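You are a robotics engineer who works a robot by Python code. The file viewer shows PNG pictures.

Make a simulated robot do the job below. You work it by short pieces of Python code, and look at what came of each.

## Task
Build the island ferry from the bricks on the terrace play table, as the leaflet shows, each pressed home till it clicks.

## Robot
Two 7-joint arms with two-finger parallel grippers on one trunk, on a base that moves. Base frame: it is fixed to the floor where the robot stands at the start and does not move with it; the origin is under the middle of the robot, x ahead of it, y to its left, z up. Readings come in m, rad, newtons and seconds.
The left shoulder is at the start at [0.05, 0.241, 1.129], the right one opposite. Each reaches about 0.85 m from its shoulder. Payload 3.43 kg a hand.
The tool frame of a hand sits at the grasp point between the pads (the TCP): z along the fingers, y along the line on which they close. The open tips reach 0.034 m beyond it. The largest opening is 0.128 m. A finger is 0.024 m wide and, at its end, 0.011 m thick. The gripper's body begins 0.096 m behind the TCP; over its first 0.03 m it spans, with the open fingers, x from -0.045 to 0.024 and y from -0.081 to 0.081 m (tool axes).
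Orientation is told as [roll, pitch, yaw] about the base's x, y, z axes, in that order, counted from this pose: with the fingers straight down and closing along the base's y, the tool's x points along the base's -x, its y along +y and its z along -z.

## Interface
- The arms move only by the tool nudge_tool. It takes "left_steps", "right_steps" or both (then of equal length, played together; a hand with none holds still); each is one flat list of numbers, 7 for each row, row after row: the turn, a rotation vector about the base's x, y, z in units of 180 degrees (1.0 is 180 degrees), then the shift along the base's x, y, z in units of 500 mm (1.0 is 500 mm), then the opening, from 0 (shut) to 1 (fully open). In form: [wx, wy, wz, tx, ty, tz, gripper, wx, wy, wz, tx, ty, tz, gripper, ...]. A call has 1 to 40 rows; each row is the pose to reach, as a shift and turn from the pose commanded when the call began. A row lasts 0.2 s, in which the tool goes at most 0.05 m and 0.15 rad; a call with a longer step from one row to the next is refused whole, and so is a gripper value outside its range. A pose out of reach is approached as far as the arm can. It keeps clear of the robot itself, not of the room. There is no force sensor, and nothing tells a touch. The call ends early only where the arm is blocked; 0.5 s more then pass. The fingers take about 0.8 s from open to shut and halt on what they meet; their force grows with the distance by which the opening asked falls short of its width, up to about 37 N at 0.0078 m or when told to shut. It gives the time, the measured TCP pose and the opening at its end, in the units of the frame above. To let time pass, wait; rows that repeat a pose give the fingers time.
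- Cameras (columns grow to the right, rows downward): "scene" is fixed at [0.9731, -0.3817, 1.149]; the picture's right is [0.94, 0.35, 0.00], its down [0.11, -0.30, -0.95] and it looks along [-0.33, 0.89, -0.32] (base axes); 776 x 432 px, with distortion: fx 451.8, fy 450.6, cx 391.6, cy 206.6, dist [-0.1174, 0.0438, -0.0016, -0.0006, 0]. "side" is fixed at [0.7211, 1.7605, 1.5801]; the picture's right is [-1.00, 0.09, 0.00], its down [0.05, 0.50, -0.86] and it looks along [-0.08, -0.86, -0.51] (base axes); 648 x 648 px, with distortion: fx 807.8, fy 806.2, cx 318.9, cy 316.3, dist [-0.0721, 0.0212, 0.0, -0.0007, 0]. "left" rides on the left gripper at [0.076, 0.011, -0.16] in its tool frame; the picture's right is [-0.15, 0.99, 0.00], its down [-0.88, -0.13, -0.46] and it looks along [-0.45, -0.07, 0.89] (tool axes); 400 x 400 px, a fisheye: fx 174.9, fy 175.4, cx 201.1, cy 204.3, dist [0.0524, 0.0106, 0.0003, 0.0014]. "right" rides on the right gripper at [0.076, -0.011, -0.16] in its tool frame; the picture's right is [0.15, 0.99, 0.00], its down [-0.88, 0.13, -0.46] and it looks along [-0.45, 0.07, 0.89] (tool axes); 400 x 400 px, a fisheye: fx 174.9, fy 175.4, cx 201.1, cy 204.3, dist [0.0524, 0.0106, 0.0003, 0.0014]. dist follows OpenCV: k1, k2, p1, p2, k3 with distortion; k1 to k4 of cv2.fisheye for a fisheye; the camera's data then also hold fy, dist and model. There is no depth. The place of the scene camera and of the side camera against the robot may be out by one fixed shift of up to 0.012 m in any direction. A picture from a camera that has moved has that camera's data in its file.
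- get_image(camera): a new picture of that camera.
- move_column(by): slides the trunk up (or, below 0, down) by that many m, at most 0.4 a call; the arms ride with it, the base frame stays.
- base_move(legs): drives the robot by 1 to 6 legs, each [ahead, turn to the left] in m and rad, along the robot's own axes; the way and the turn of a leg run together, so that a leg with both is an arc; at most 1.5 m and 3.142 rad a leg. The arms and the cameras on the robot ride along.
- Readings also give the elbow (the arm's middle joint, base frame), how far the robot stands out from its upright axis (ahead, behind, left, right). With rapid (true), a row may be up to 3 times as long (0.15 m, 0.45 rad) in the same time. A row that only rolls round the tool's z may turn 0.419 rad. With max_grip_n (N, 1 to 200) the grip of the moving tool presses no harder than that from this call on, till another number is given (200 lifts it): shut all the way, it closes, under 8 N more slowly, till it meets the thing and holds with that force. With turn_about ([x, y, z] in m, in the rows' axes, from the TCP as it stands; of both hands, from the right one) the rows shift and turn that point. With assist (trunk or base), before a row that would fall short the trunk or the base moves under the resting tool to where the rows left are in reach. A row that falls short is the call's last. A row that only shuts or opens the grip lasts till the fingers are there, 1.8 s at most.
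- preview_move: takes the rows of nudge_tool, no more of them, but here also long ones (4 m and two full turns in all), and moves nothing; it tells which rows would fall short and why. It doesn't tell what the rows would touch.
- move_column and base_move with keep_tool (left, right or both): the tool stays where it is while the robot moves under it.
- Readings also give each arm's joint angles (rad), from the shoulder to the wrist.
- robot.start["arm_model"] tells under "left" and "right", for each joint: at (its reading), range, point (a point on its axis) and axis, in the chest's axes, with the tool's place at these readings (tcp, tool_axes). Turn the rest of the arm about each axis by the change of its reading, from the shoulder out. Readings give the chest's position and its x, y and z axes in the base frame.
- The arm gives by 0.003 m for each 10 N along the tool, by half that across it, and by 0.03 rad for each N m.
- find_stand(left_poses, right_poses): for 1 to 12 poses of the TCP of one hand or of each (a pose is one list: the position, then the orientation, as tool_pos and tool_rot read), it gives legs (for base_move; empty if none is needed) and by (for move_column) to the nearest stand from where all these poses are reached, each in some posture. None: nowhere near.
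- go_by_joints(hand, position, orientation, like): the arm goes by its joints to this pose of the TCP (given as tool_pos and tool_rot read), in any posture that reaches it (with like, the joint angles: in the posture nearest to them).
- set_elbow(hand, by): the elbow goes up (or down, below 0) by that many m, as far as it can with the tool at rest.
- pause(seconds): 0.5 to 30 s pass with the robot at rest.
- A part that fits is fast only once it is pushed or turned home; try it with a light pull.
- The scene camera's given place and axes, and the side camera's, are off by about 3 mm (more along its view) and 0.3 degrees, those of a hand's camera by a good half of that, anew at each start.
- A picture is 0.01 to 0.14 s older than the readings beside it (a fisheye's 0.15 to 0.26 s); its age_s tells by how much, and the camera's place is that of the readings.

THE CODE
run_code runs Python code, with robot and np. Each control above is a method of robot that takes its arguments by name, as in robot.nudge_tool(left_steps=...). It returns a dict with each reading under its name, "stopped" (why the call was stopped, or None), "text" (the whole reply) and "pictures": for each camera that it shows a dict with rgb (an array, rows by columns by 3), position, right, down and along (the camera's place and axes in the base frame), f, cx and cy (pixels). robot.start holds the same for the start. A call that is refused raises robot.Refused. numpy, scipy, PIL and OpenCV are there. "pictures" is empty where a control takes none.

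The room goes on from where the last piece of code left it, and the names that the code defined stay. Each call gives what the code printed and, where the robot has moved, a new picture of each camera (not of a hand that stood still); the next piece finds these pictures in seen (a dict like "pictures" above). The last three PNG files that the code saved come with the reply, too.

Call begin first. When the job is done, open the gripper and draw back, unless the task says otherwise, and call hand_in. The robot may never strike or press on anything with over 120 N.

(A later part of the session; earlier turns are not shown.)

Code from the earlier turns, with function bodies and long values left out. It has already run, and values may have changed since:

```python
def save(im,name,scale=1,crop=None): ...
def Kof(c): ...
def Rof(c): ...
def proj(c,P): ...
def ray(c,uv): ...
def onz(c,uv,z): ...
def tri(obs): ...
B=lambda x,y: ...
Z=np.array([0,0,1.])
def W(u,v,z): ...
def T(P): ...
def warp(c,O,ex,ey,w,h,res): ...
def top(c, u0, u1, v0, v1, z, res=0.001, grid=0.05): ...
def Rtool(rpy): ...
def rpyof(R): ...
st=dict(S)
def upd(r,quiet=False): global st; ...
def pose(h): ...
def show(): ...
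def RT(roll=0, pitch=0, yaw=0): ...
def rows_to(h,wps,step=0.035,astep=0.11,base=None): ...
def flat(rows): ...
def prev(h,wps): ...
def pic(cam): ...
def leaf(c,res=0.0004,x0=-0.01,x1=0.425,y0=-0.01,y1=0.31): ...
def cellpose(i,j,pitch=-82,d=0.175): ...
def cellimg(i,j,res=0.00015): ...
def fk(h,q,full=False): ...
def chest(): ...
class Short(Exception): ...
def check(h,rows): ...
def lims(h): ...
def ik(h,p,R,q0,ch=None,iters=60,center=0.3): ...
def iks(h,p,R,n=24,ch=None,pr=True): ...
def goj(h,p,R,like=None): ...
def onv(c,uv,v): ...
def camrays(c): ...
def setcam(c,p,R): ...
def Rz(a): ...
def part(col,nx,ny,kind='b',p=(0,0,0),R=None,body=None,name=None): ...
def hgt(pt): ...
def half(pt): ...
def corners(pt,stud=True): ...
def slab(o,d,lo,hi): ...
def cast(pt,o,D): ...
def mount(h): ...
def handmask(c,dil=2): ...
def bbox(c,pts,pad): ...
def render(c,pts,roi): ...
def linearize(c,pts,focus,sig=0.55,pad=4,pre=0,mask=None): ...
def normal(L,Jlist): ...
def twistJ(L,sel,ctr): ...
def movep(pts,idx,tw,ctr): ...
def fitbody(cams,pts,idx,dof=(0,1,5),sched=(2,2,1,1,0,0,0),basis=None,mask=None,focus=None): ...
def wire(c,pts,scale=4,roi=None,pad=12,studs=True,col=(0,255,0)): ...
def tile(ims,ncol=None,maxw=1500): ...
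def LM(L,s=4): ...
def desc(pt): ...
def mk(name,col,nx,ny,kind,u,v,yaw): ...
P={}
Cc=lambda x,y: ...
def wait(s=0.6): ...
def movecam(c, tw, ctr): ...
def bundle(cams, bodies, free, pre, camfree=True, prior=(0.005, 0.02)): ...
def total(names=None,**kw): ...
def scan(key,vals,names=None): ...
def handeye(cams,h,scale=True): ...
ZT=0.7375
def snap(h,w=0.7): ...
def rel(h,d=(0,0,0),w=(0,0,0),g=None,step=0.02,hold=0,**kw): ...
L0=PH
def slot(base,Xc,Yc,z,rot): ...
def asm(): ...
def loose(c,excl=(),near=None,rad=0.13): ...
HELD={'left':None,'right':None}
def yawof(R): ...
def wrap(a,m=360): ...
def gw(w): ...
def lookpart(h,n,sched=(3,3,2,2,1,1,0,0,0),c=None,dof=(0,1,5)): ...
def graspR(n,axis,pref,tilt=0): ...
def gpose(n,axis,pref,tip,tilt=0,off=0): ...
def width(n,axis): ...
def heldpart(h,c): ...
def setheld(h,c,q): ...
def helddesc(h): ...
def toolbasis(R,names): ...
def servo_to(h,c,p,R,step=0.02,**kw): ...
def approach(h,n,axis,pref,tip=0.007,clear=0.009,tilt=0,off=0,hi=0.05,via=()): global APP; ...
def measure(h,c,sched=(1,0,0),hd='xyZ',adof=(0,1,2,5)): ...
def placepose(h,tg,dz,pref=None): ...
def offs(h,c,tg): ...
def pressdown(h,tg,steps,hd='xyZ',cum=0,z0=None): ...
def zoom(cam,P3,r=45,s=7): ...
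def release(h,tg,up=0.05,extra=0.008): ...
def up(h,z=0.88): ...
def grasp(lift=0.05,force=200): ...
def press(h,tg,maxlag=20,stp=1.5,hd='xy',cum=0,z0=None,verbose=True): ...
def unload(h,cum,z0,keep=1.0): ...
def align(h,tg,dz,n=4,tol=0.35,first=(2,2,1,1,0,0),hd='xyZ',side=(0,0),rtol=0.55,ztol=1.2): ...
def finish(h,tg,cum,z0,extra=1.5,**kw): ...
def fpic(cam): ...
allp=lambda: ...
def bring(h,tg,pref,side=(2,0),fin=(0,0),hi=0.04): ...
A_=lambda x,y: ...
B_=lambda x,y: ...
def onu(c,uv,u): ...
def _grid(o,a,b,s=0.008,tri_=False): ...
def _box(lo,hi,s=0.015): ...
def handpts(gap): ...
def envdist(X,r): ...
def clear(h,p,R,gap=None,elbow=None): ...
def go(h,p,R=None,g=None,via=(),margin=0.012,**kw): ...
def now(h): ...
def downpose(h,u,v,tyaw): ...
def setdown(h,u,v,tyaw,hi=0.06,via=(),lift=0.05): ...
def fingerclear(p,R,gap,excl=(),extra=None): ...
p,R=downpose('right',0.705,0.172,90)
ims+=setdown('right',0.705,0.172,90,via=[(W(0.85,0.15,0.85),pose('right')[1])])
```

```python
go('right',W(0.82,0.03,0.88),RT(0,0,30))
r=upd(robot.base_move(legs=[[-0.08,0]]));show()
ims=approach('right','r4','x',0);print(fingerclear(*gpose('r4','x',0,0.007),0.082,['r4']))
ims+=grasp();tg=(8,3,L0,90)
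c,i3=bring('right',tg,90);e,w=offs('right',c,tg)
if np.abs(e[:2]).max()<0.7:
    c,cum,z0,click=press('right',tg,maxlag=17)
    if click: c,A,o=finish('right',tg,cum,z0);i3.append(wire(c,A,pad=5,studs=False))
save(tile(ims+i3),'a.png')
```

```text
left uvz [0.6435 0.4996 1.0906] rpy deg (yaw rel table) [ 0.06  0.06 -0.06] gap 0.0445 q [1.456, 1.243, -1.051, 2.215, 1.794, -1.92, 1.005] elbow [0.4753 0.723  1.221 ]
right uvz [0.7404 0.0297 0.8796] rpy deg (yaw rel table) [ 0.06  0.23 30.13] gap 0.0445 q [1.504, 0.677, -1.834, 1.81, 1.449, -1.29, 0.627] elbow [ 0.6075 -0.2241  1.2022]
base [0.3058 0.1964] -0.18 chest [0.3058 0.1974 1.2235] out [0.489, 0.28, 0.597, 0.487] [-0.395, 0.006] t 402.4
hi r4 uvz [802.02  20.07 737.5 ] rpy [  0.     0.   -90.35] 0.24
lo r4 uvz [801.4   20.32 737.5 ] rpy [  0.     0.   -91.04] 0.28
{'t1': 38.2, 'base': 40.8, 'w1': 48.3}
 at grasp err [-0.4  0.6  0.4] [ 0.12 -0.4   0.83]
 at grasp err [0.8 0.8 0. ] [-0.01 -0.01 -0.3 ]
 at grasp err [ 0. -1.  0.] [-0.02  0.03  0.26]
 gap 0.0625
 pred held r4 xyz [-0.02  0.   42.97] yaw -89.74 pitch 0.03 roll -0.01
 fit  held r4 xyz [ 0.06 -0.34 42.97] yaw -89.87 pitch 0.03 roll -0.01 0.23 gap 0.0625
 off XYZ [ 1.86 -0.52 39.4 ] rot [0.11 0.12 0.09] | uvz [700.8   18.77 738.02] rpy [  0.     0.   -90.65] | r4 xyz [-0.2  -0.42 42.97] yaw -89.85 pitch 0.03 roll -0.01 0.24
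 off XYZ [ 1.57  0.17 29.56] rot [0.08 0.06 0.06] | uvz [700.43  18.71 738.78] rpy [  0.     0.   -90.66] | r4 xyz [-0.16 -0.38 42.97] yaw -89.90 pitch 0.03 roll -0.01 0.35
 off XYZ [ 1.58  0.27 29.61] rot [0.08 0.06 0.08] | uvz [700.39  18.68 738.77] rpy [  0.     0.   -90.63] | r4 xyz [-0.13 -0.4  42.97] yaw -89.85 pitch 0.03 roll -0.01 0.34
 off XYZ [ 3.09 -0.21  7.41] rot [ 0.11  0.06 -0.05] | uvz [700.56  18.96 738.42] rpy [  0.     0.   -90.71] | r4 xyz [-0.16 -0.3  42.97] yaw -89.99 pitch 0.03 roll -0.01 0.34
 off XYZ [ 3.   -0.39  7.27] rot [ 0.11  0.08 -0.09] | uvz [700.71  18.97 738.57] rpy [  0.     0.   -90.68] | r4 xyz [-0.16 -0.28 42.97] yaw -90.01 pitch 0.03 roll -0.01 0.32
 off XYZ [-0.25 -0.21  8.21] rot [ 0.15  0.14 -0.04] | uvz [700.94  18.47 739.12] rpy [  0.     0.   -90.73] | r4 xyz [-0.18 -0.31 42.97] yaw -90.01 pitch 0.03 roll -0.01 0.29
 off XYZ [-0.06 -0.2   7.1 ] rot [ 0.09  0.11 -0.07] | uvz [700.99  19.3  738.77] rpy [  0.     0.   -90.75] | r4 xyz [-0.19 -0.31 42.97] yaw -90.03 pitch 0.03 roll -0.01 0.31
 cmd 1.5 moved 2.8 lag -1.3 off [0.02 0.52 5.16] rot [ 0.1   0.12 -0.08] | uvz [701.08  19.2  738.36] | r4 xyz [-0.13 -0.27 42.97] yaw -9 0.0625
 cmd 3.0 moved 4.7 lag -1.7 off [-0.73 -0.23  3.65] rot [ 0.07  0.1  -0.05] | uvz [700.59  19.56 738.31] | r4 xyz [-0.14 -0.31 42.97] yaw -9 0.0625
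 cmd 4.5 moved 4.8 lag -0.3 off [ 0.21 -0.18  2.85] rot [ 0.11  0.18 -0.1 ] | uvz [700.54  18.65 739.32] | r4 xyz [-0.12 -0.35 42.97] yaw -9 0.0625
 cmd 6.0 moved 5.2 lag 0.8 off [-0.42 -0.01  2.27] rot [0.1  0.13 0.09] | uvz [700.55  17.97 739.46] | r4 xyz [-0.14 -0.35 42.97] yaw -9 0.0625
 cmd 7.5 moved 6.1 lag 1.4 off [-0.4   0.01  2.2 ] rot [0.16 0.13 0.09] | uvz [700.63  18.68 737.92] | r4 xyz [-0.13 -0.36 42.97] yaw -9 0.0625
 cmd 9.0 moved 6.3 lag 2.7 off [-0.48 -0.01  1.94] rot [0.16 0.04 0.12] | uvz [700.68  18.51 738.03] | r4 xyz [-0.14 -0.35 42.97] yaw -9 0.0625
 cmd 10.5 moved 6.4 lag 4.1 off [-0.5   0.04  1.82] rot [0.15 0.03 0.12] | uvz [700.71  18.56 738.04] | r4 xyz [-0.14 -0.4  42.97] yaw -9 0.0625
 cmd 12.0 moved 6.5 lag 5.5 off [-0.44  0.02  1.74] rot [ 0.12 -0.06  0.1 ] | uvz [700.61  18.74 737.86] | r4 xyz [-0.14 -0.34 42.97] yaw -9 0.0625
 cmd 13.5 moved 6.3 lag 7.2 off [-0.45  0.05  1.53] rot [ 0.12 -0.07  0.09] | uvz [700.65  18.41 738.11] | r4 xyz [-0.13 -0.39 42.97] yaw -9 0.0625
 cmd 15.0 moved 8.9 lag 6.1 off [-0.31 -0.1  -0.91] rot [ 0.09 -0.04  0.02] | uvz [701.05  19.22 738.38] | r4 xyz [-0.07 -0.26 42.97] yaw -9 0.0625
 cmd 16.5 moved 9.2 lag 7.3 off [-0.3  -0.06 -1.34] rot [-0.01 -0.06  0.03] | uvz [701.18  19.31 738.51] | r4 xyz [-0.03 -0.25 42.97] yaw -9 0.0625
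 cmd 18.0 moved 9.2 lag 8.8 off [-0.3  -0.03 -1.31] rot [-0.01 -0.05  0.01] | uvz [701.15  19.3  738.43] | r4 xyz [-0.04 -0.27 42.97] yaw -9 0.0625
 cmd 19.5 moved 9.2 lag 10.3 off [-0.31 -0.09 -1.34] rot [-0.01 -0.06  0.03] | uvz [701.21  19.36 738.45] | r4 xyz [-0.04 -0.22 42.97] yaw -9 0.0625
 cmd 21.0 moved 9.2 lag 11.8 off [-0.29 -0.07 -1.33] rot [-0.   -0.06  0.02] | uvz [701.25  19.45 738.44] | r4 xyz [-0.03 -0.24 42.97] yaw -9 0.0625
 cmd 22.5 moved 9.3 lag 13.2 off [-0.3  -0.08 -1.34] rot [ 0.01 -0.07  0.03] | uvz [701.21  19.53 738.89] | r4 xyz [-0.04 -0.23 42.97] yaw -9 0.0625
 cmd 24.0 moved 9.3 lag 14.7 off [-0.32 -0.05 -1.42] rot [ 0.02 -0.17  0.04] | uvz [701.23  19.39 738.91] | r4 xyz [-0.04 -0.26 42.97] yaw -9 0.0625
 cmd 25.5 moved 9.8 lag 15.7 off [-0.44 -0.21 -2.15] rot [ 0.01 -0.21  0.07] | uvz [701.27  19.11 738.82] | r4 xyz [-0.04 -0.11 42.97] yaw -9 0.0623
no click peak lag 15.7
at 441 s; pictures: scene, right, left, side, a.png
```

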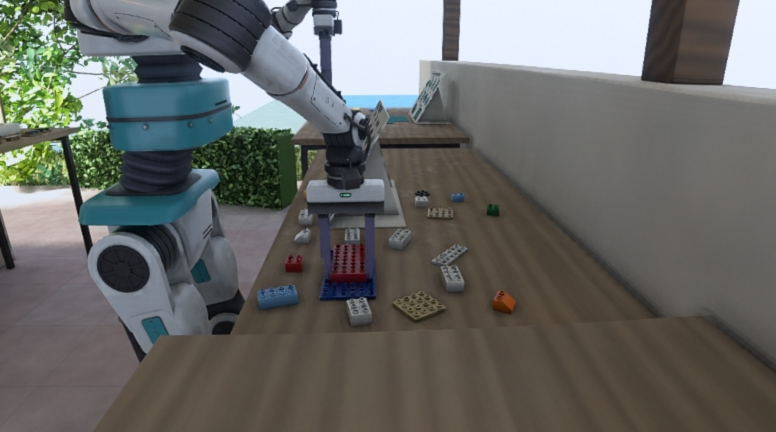

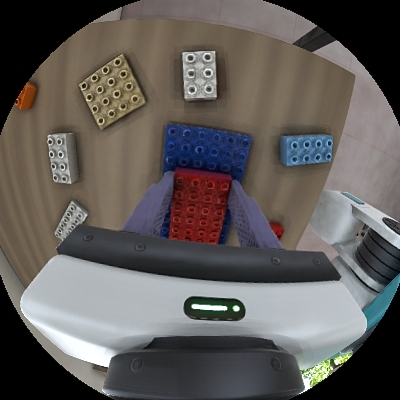

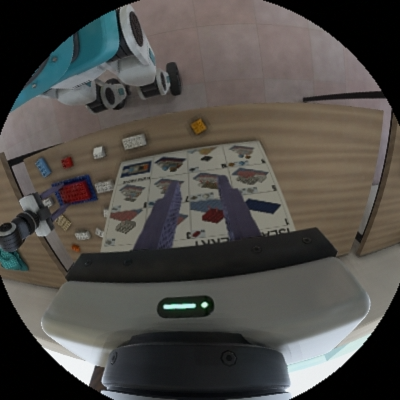

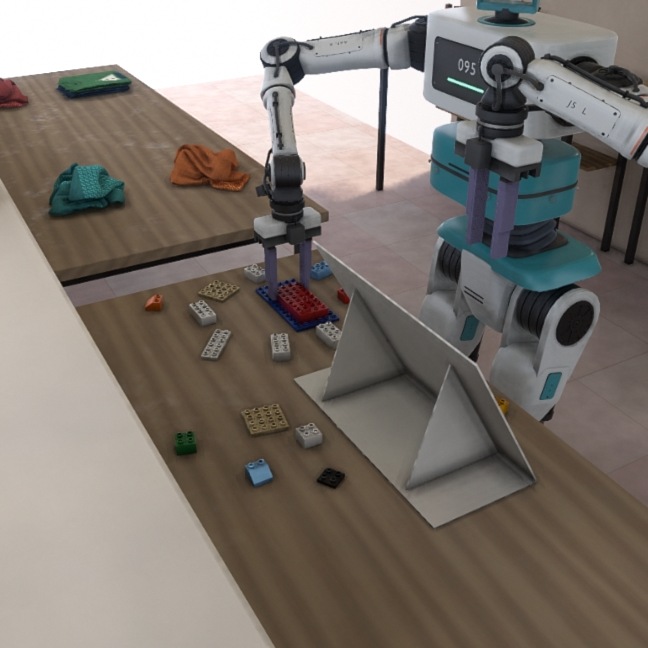

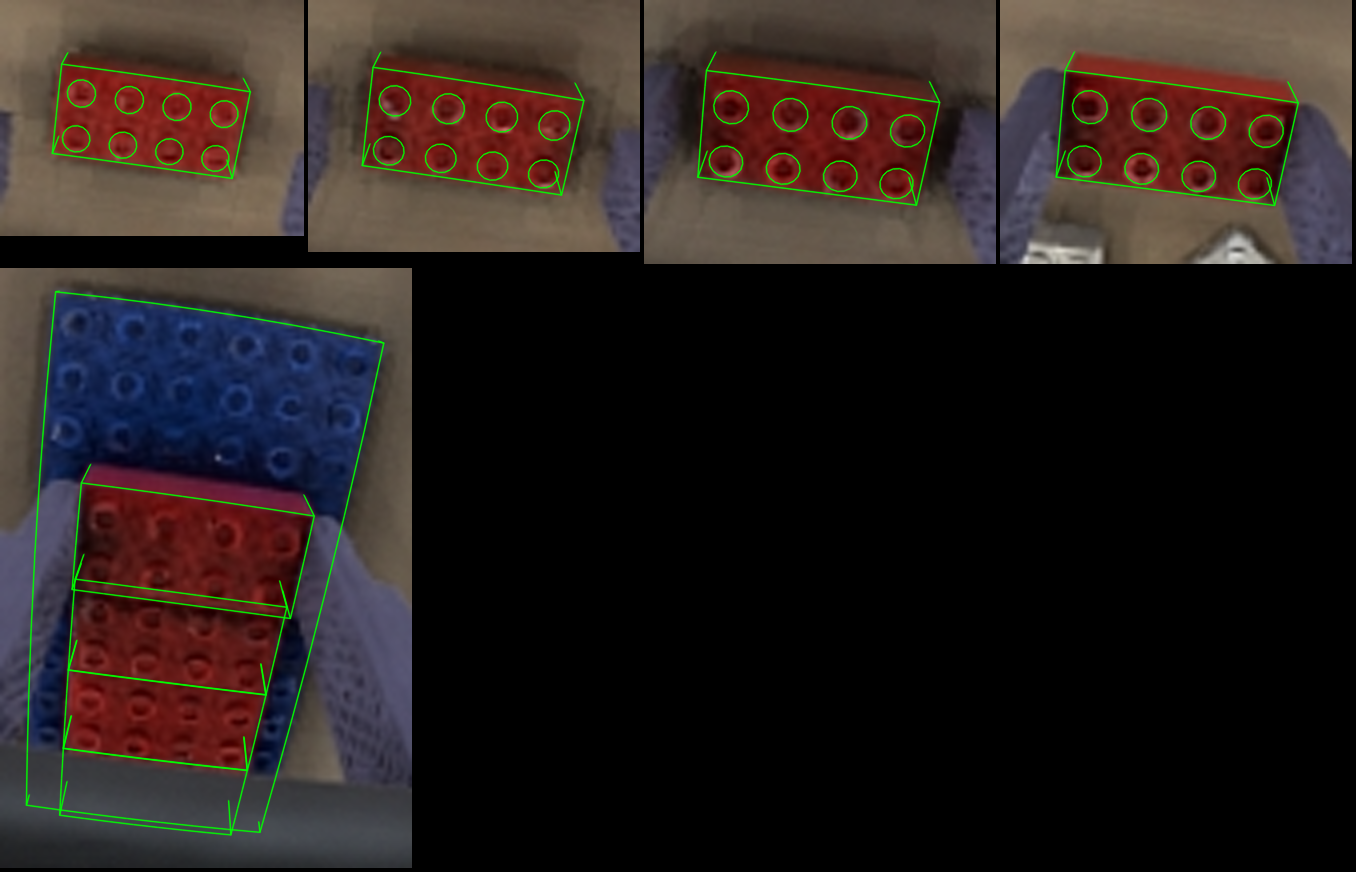

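```python
def press(h,tg,maxlag=16,stp=1.5,hd='xy',cum=0,z0=None,verbose=True):
    if z0 is None: z0=pose(h)[0][2]
    log=[];click=False;stuck=None
    while True:
        r=rel(h,-Z*stp/1000,step=0.002);cum+=stp;c=snap(h,0.5);A,q,o,o2=measure(h,c,(1,0,0),hd);e,w=offs(h,c,tg)
        mv=(z0-pose(h)[0][2])*1000;log.append((cum,mv,e[2]))
        if verbose: print(' cmd %.1f lag %.1f'%(cum,cum-mv),'off',e.round(2),'rot',w.round(2),'|',(T(P['base']['p'])*1000).round(1),'|',(HELD[h]['p']*1000).round(2),st[h+'_finger_gap'])
        if len(log)>1:
            d=log[-2][2]-e[2]
            if stuck is not None and d>1.7: click=True;break
            if d<0.45*stp and e[2]<6: stuck=e[2]
        if r['stopped'] or cum-mv>maxlag or e[2]<-2.5: break
    print('CLICK' if click else 'no click','peak lag %.1f'%max(a-b for a,b,_ in log))
    return c,cum,z0,click
unload('right',cum,z0);c,A,o=release('right',tg);ims=[wire(c,A,pad=5,studs=False)]
up('right',0.85)
print(fingerclear(*gpose('r22','y',0,0.007),0.05,['r22']))
ims+=approach('right','r22','y',0)
ims+=grasp();tg=(10,3,L0,0)
c,i3=bring('right',tg,90);e,w=offs('right',c,tg)
if np.abs(e[:2]).max()<0.7:
    c,cum,z0,click=press('right',tg,maxlag=12)
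    if click: c,A,o=finish('right',tg,cum,z0);i3.append(wire(c,A,pad=5,studs=False))
save(tile(ims+i3),'a.png')
```

```text
released r4 base uvz [701.54  16.7  737.75] rpy [  0.     0.   -90.81] 0.32
{'base': 48.0, 'r3': 64.0, 'b24': 64.1}
hi r22 uvz [593.23  47.94 737.5 ] rpy [ 0.   0.  -0.4] 0.24
lo r22 uvz [593.65  47.33 737.5 ] rpy [0.   0.   0.09] 0.33
 at grasp err [ 0.5  0.2 -1.3] [ 0.06 -0.13  0.05]
 at grasp err [-0.1 -0.7  0.5] [-0.12  0.36 -0.33]
 gap 0.0304
 pred held r22 xyz [ 0.4  -0.   42.55] yaw -0.33 pitch 0.38 roll 0.04
 fit  held r22 xyz [ 0.25 -0.26 42.55] yaw 0.13 pitch 0.38 roll 0.04 0.26 gap 0.0304
 off XYZ [ 2.23  2.06 40.32] rot [ 0.26 -0.11  0.41] | uvz [701.35  17.62 738.98] rpy [  0.    0.  -90.9] | r22 xyz [ 0.41 -0.22 42.55] yaw 0.34 pitch 0.38 roll 0.03 0.22
 off XYZ [ 1.01 -0.28 29.05] rot [ 0.25 -0.07  0.1 ] | uvz [700.82  17.12 737.83] rpy [  0.     0.   -90.83] | r22 xyz [ 0.39 -0.29 42.55] yaw 0.10 pitch 0.38 roll 0.04 0.26
 off XYZ [ 2.05 -0.21 30.  ] rot [ 0.21 -0.08  0.39] | uvz [700.58  16.9  738.58] rpy [  0.     0.   -90.86] | r22 xyz [ 0.44 -0.26 42.55] yaw 0.38 pitch 0.38 roll 0.03 0.25
 off XYZ [ 1.96 -0.28 30.03] rot [ 0.21 -0.08  0.44] | uvz [700.57  16.96 738.55] rpy [  0.     0.   -90.83] | r22 xyz [ 0.4  -0.23 42.55] yaw 0.45 pitch 0.38 roll 0.03 0.28
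 off XYZ [1.58 0.57 7.25] rot [ 0.3  -0.08  0.21] | uvz [701.05  16.92 739.17] rpy [  0.     0.   -90.84] | r22 xyz [ 0.35 -0.25 42.55] yaw 0.20 pitch 0.38 roll 0.04 0.31
 off XYZ [1.53 0.52 7.27] rot [ 0.3  -0.08  0.2 ] | uvz [701.    16.95 739.16] rpy [  0.    0.  -90.8] | r22 xyz [ 0.37 -0.21 42.55] yaw 0.23 pitch 0.38 roll 0.04 0.3
 off XYZ [-0.88 -0.54  6.9 ] rot [ 0.21 -0.07  0.32] | uvz [701.62  16.88 738.99] rpy [  0.     0.   -90.81] | r22 xyz [ 0.38 -0.19 42.55] yaw 0.35 pitch 0.38 roll 0.03 0.36
 off XYZ [0.55 0.69 7.04] rot [ 0.25 -0.07  0.25] | uvz [700.82  17.31 739.39] rpy [  0.     0.   -90.85] | r22 xyz [ 0.41 -0.24 42.55] yaw 0.23 pitch 0.38 roll 0.04 0.4
 off XYZ [ 0.18 -0.31  7.  ] rot [ 0.26 -0.04  0.11] | uvz [701.1   16.57 740.2 ] rpy [  0.     0.   -90.87] | r22 xyz [ 0.37 -0.2  42.55] yaw 0.12 pitch 0.38 roll 0.04 0.35
 cmd 1.5 lag 0.4 off [ 0.17 -0.19  6.19] rot [ 0.3  -0.1   0.11] | [701.1  17.5 739.4] | [ 0.37 -0.24 42.55] 0.0304
 cmd 3.0 lag 1.0 off [ 0.21 -0.22  5.19] rot [ 0.23 -0.09  0.06] | [701.2  17.4 740.3] | [ 0.38 -0.25 42.55] 0.0304
 cmd 4.5 lag -1.7 off [-0.07 -0.75  2.34] rot [ 0.2  -0.06 -0.  ] | [700.6  16.6 739. ] | [ 0.37 -0.16 42.55] 0.0304
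 cmd 6.0 lag -0.5 off [-0.09 -0.75  2.  ] rot [ 0.21 -0.06  0.04] | [700.8  16.6 739. ] | [ 0.36 -0.19 42.55] 0.0304
 cmd 7.5 lag 1.0 off [-0.07 -0.72  2.07] rot [ 0.19 -0.04 -0.01] | [700.8  16.5 738.9] | [ 0.35 -0.16 42.55] 0.0304
 cmd 9.0 lag 2.4 off [-0.21 -0.65  1.82] rot [ 0.33  0.06 -0.02] | [700.8  16.6 739.2] | [ 0.37 -0.22 42.55] 0.0304
 cmd 10.5 lag 3.9 off [-0.21 -0.6   1.83] rot [0.25 0.18 0.03] | [701.   17.5 738.7] | [ 0.36 -0.23 42.55] 0.0304
 cmd 12.0 lag 5.4 off [-0.14 -0.67  1.97] rot [0.26 0.02 0.  ] | [700.5  16.9 739.1] | [ 0.37 -0.19 42.55] 0.0304
 cmd 13.5 lag 6.9 off [-0.15 -0.62  1.97] rot [0.26 0.05 0.03] | [700.5  17.  739.1] | [ 0.39 -0.2  42.55] 0.0304
 cmd 15.0 lag 8.4 off [-0.13 -0.6   2.01] rot [0.08 0.06 0.08] | [700.3  17.  739.4] | [ 0.38 -0.25 42.55] 0.0304
 cmd 16.5 lag 9.8 off [-0.18 -0.56  2.01] rot [0.16 0.07 0.04] | [700.3  17.1 739.3] | [ 0.33 -0.27 42.55] 0.0304
 cmd 18.0 lag 12.6 off [-0.29 -0.51  1.68] rot [ 0.31 -0.01  0.01] | [701.7  16.7 739.3] | [ 0.35 -0.19 42.55] 0.0304
no click peak lag 12.6
at 483 s; pictures: scene, right, side, a.png
```

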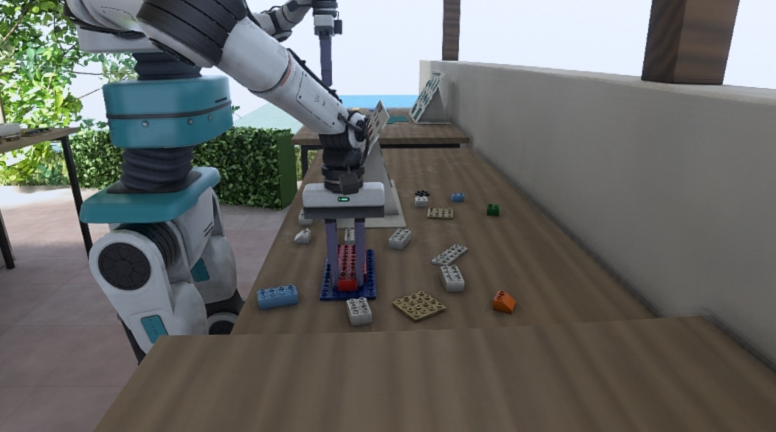

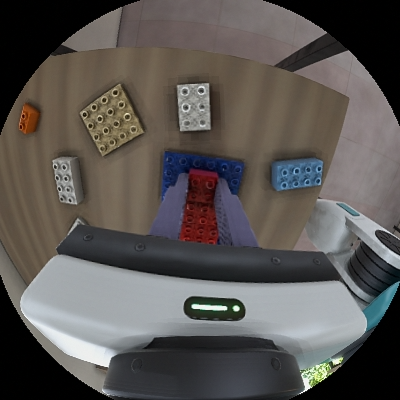

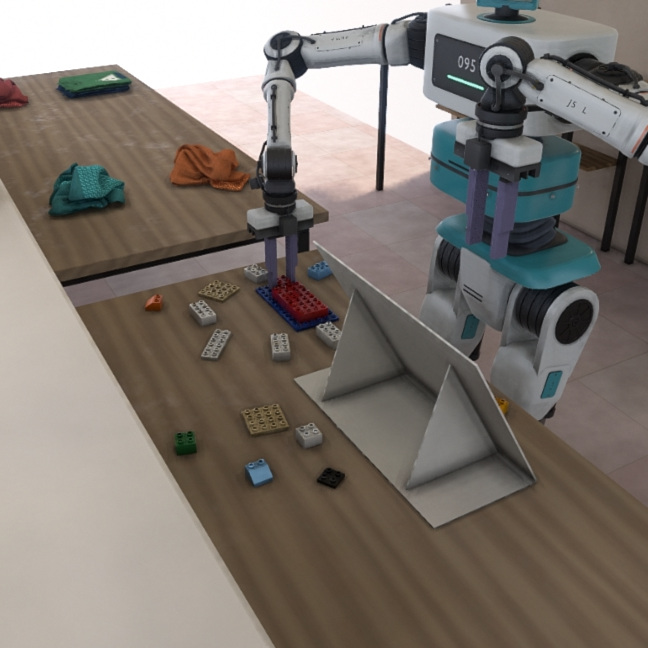

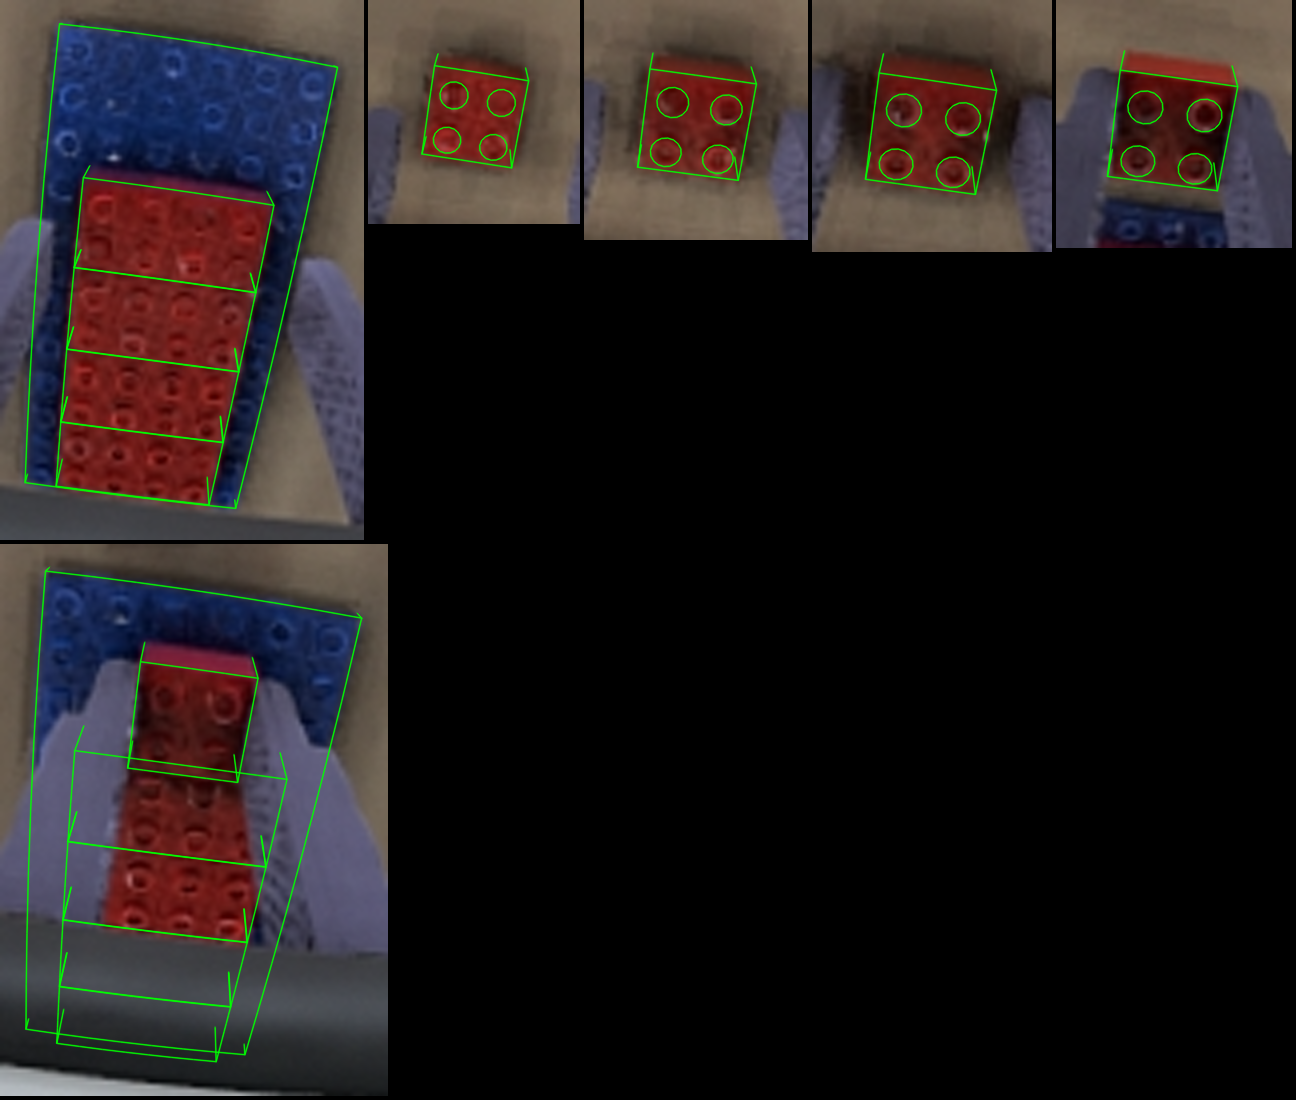

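```python
def state(h,tg,hd='xy',w=0.5):
    c=snap(h,w);A,q,o,o2=measure(h,c,(1,0,0),hd);e,wv=offs(h,c,tg);q=heldpart(h,c)
    print('  off',e.round(2),'rot',wv.round(2),'| zread %.1f'%((q['p'][2]-ZT-tg[2])*1000),(T(P['base']['p'])*1000).round(1),'|',(HELD[h]['p']*1000).round(2));return c,e,wv
c,e,w=state('right',tg)
unload('right',cum,z0,keep=-0.8);c,e,w=state('right',tg)
for k in range(4):
    if np.abs(e[:2]-[-0.15,0]).max()<0.25: break
    rel('right',P['base']['R']@np.r_[[-0.15,0]-e[:2],0]/1000*0.8);c,e,w=state('right',tg)
c,cum,z0,click=press('right',tg,maxlag=12,stp=1.0)
```

```text
off [-0.34 -0.6   1.59] rot [ 0.31 -0.02 -0.  ] | zread 3.5 [701.8  16.8 739.4] | [ 0.34 -0.17 42.55]
  off [ 0.64 -0.02  3.06] rot [ 0.24 -0.04  0.63] | zread 5.3 [701.4  17.7 739.7] | [ 0.35 -0.24 42.55]
  off [0.29 0.42 4.03] rot [ 0.29 -0.03  0.28] | zread 4.9 [700.5  17.6 738.4] | [ 0.31 -0.2  42.55]
  off [-0.11 -0.77  2.56] rot [ 0.26 -0.1   0.23] | zread 4.0 [700.5  17.6 738.9] | [ 0.34 -0.19 42.55]
  off [0.17 0.35 2.89] rot [ 0.33 -0.1   0.25] | zread 5.0 [700.   17.6 739.6] | [ 0.32 -0.17 42.55]
  off [ 0.01 -0.65  2.71] rot [ 0.27 -0.1   0.31] | zread 4.4 [700.4  17.7 739.1] | [ 0.35 -0.19 42.55]
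 cmd 1.0 lag 0.7 off [-0.   -0.51  1.9 ] rot [ 0.3  -0.09  0.33] | [700.6  17.1 739.9] | [ 0.34 -0.25 42.55] 0.0304
 cmd 2.0 lag 1.7 off [-0.08 -0.49  1.74] rot [ 0.29 -0.08  0.36] | [700.7  17.  740. ] | [ 0.34 -0.26 42.55] 0.0304
 cmd 3.0 lag 2.7 off [-0.07 -0.49  1.81] rot [ 0.29 -0.07  0.33] | [700.6  17.  739.9] | [ 0.33 -0.23 42.55] 0.0304
 cmd 4.0 lag 3.7 off [ 0.01 -0.48  1.93] rot [ 0.29 -0.07  0.35] | [700.6  17.1 739.8] | [ 0.35 -0.24 42.55] 0.0304
 cmd 5.0 lag 4.7 off [-0.1  -0.48  1.8 ] rot [ 0.26 -0.1   0.35] | [700.4  17.4 739.8] | [ 0.33 -0.27 42.55] 0.0304
 cmd 6.0 lag 5.7 off [-0.09 -0.48  1.79] rot [ 0.26 -0.06  0.35] | [700.5  17.4 739.7] | [ 0.34 -0.24 42.55] 0.0304
 cmd 7.0 lag 6.7 off [-0.05 -0.48  1.85] rot [ 0.26 -0.06  0.3 ] | [700.4  17.4 739.7] | [ 0.35 -0.2  42.55] 0.0304
 cmd 8.0 lag 7.2 off [-0.1  -0.47  1.82] rot [ 0.26 -0.06  0.32] | [699.9  17.5 739.5] | [ 0.33 -0.22 42.55] 0.0304
 cmd 9.0 lag 8.2 off [-0.08 -0.41  1.84] rot [ 0.26 -0.06  0.36] | [700.   17.5 739.4] | [ 0.34 -0.23 42.55] 0.0304
 cmd 10.0 lag 9.1 off [-0.08 -0.39  1.84] rot [ 0.26 -0.06  0.35] | [700.   17.6 739.4] | [ 0.35 -0.23 42.55] 0.0304
 cmd 11.0 lag 10.1 off [-0.14 -0.38  1.79] rot [ 0.26 -0.06  0.35] | [700.1  17.6 739.4] | [ 0.32 -0.23 42.55] 0.0304
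 cmd 12.0 lag 11.1 off [-0.25 -0.39  1.69] rot [ 0.26 -0.07  0.33] | [700.1  17.6 739.5] | [ 0.28 -0.22 42.55] 0.0304
 cmd 13.0 lag 12.1 off [-0.18 -0.34  1.75] rot [ 0.25 -0.06  0.36] | [700.1  17.6 739.5] | [ 0.33 -0.28 42.55] 0.0304
no click peak lag 12.1
at 501 s; pictures: scene, side
```

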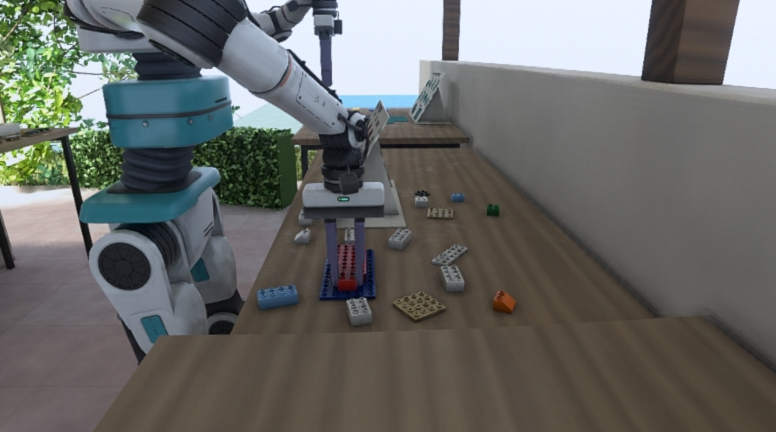

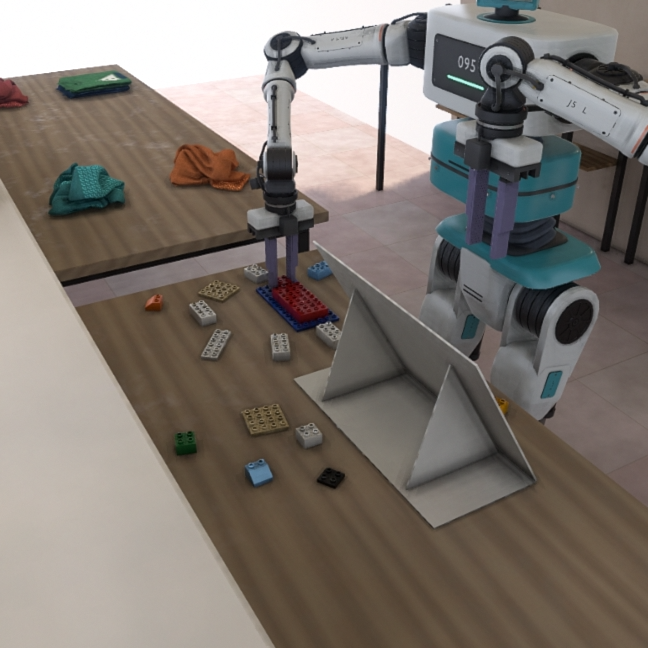

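```python
_measure=measure
def measure(h,c,sched=(1,0,0),hd='xyZ',adof=(0,1,5)):
    P['base']['p'][2]=ZT
    return _measure(h,c,sched,hd,adof)
c,e,w=state('right',tg)
unload('right',cum,z0,keep=1.5);c,e,w=state('right',tg)
A,q,o,o2=measure('right',c,(0,0),'xy')
save(tile(LM(o['L'][0],6)+[zoom('scene',W(0.706,-0.04,0.77),30,10)]),'a.png')
```

```text
off [ 0.76 -0.23  3.74] rot [ 0.25 -0.06  0.34] | zread 3.7 [700.   18.6 737.5] | [ 0.35 -0.26 42.55]
  off [ 0.78 -0.19  3.83] rot [ 0.26 -0.08  0.31] | zread 3.8 [700.1  18.7 737.5] | [ 0.35 -0.27 42.55]
at 503 s; pictures: scene, side, a.png
```

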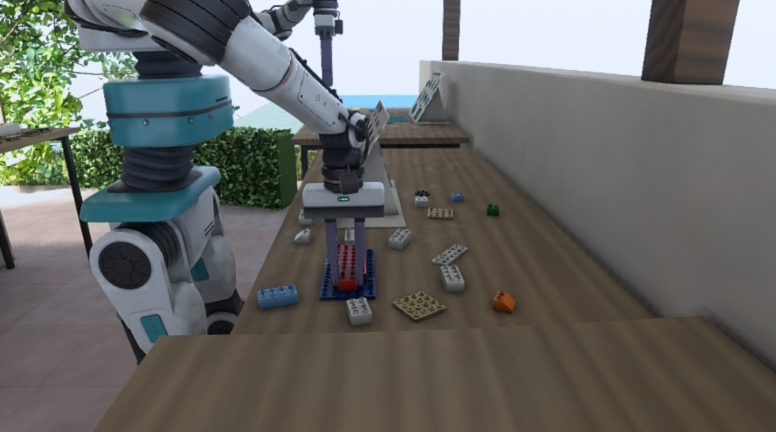

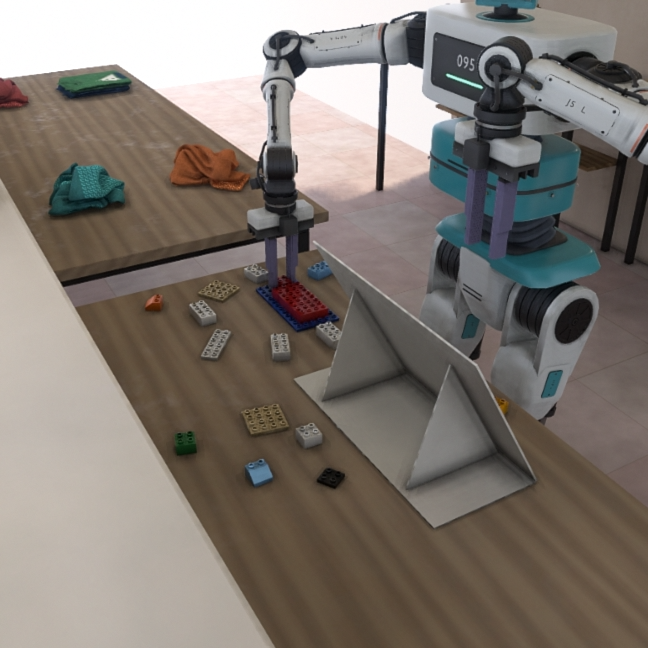

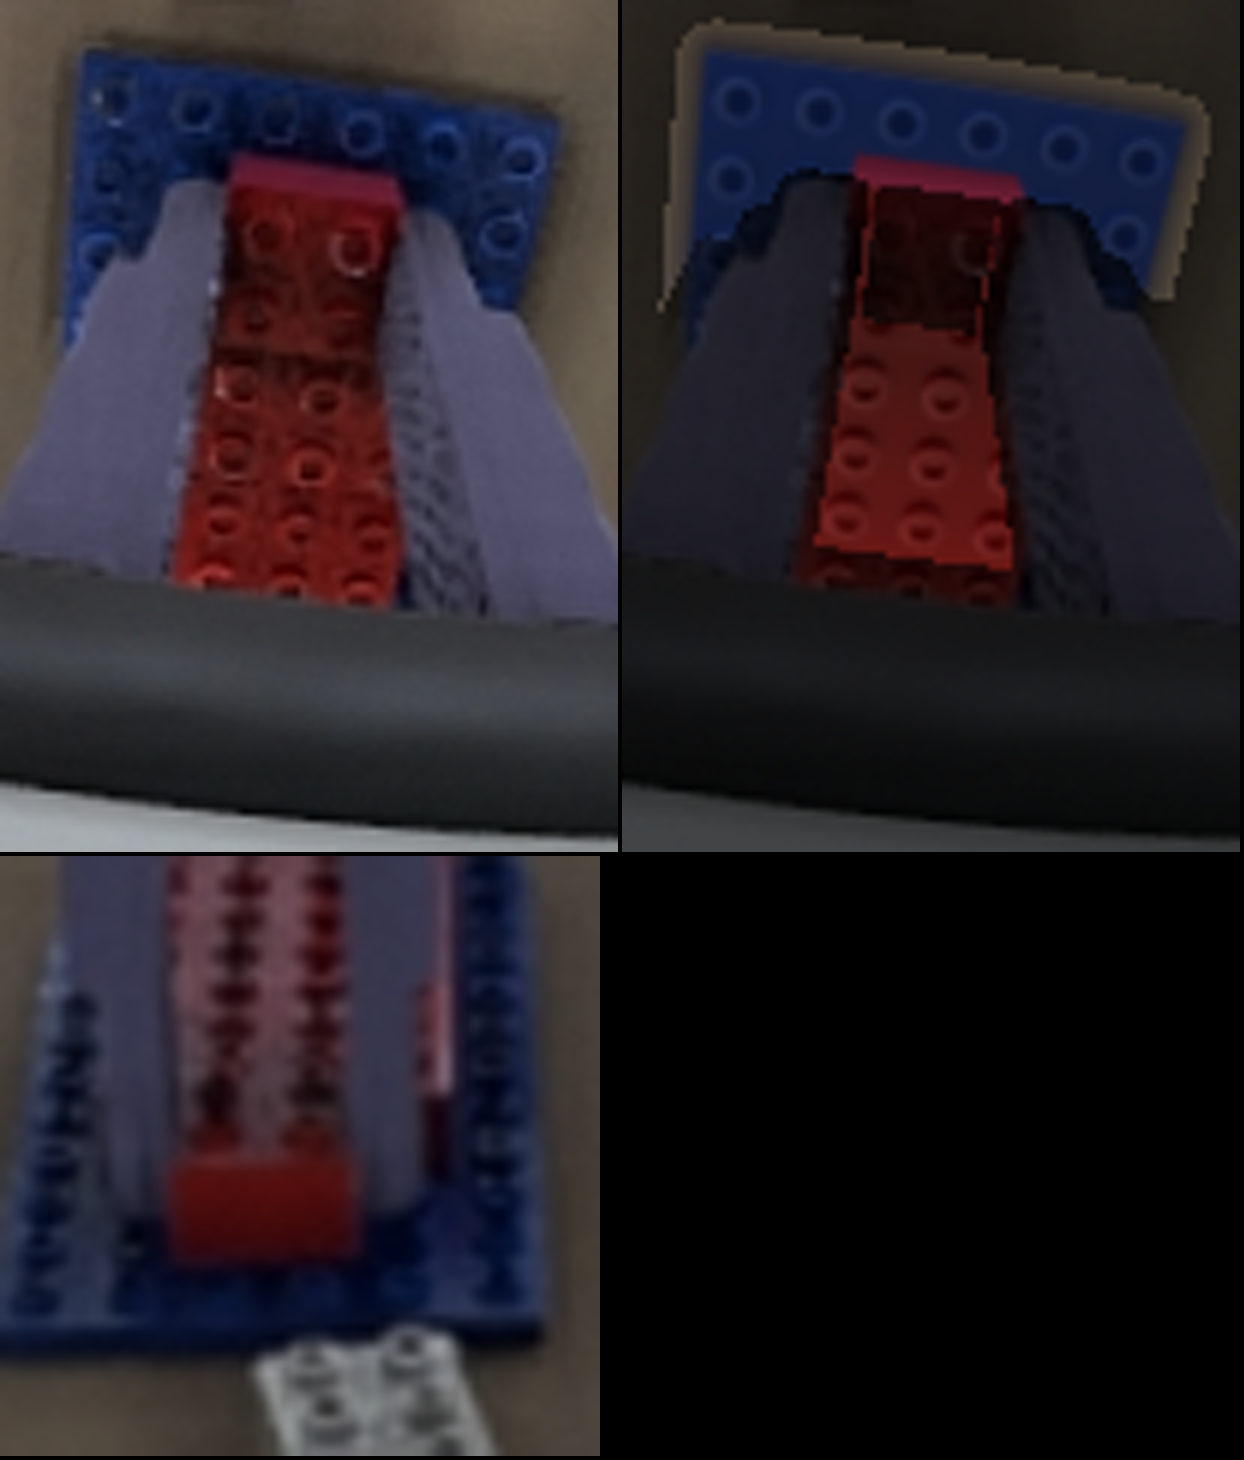

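```python
rel('right',P['base']['R']@np.array([-0.0013,0.0002,0.0005]),step=0.0005);c,e,w=state('right',tg)
c,cum,z0,click=press('right',tg,maxlag=12,stp=1.0)
```

```text
off [-0.35  0.17  2.69] rot [ 0.29 -0.13  0.33] | zread 2.7 [700.4  19.4 737.5] | [ 0.33 -0.23 42.55]
 cmd 1.0 lag 1.0 off [-0.32  0.2   2.69] rot [ 0.3  -0.13  0.34] | [700.4  19.5 737.5] | [ 0.31 -0.25 42.55] 0.0304
 cmd 2.0 lag 1.9 off [-0.31  0.18  2.59] rot [ 0.31 -0.13  0.36] | [700.4  19.6 737.5] | [ 0.3  -0.21 42.55] 0.0304
 cmd 3.0 lag 2.7 off [-0.48  0.14  2.06] rot [0.26 0.04 0.33] | [700.3  19.6 737.5] | [ 0.3  -0.21 42.55] 0.0304
 cmd 4.0 lag 3.5 off [-0.46  0.11  1.86] rot [0.28 0.05 0.4 ] | [700.3  19.6 737.5] | [ 0.33 -0.17 42.55] 0.0304
 cmd 5.0 lag 4.0 off [0.05 0.11 0.95] rot [ 0.32 -0.18  0.38] | [700.6  19.2 737.5] | [ 0.44 -0.19 42.55] 0.0304
 cmd 6.0 lag 3.8 off [ 0.16  0.18 -0.08] rot [ 0.3  -0.15  0.37] | [700.8  19.4 737.5] | [ 0.47 -0.19 42.55] 0.0304
 cmd 7.0 lag 4.8 off [ 0.12  0.06 -0.08] rot [ 0.29 -0.16  0.32] | [700.8  19.3 737.5] | [ 0.46 -0.14 42.55] 0.0304
 cmd 8.0 lag 5.8 off [ 0.28  0.18 -0.09] rot [ 0.28 -0.25  0.33] | [700.8  19.5 737.5] | [ 0.48 -0.2  42.55] 0.0304
 cmd 9.0 lag 6.8 off [ 0.33  0.09 -0.09] rot [ 0.28 -0.25  0.35] | [700.9  19.5 737.5] | [ 0.48 -0.12 42.55] 0.0304
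 cmd 10.0 lag 7.8 off [ 0.29  0.17 -0.09] rot [ 0.28 -0.25  0.37] | [701.   19.5 737.5] | [ 0.48 -0.2  42.55] 0.0304
 cmd 11.0 lag 8.8 off [ 0.22  0.16 -0.09] rot [ 0.28 -0.25  0.38] | [701.   19.5 737.5] | [ 0.46 -0.21 42.55] 0.0304
 cmd 12.0 lag 9.7 off [ 0.23  0.11 -0.14] rot [ 0.28 -0.25  0.37] | [701.   19.5 737.5] | [ 0.45 -0.14 42.55] 0.0304
 cmd 13.0 lag 10.7 off [ 0.28  0.14 -0.14] rot [ 0.29 -0.25  0.36] | [701.   19.6 737.5] | [ 0.47 -0.17 42.55] 0.0304
 cmd 14.0 lag 11.7 off [ 0.23  0.15 -0.19] rot [ 0.29 -0.24  0.4 ] | [701.1  19.6 737.5] | [ 0.49 -0.19 42.55] 0.0304
 cmd 15.0 lag 12.7 off [ 0.18  0.11 -0.19] rot [ 0.29 -0.24  0.4 ] | [701.1  19.5 737.5] | [ 0.45 -0.16 42.55] 0.0304
no click peak lag 12.7
at 517 s; pictures: scene, right, side
```

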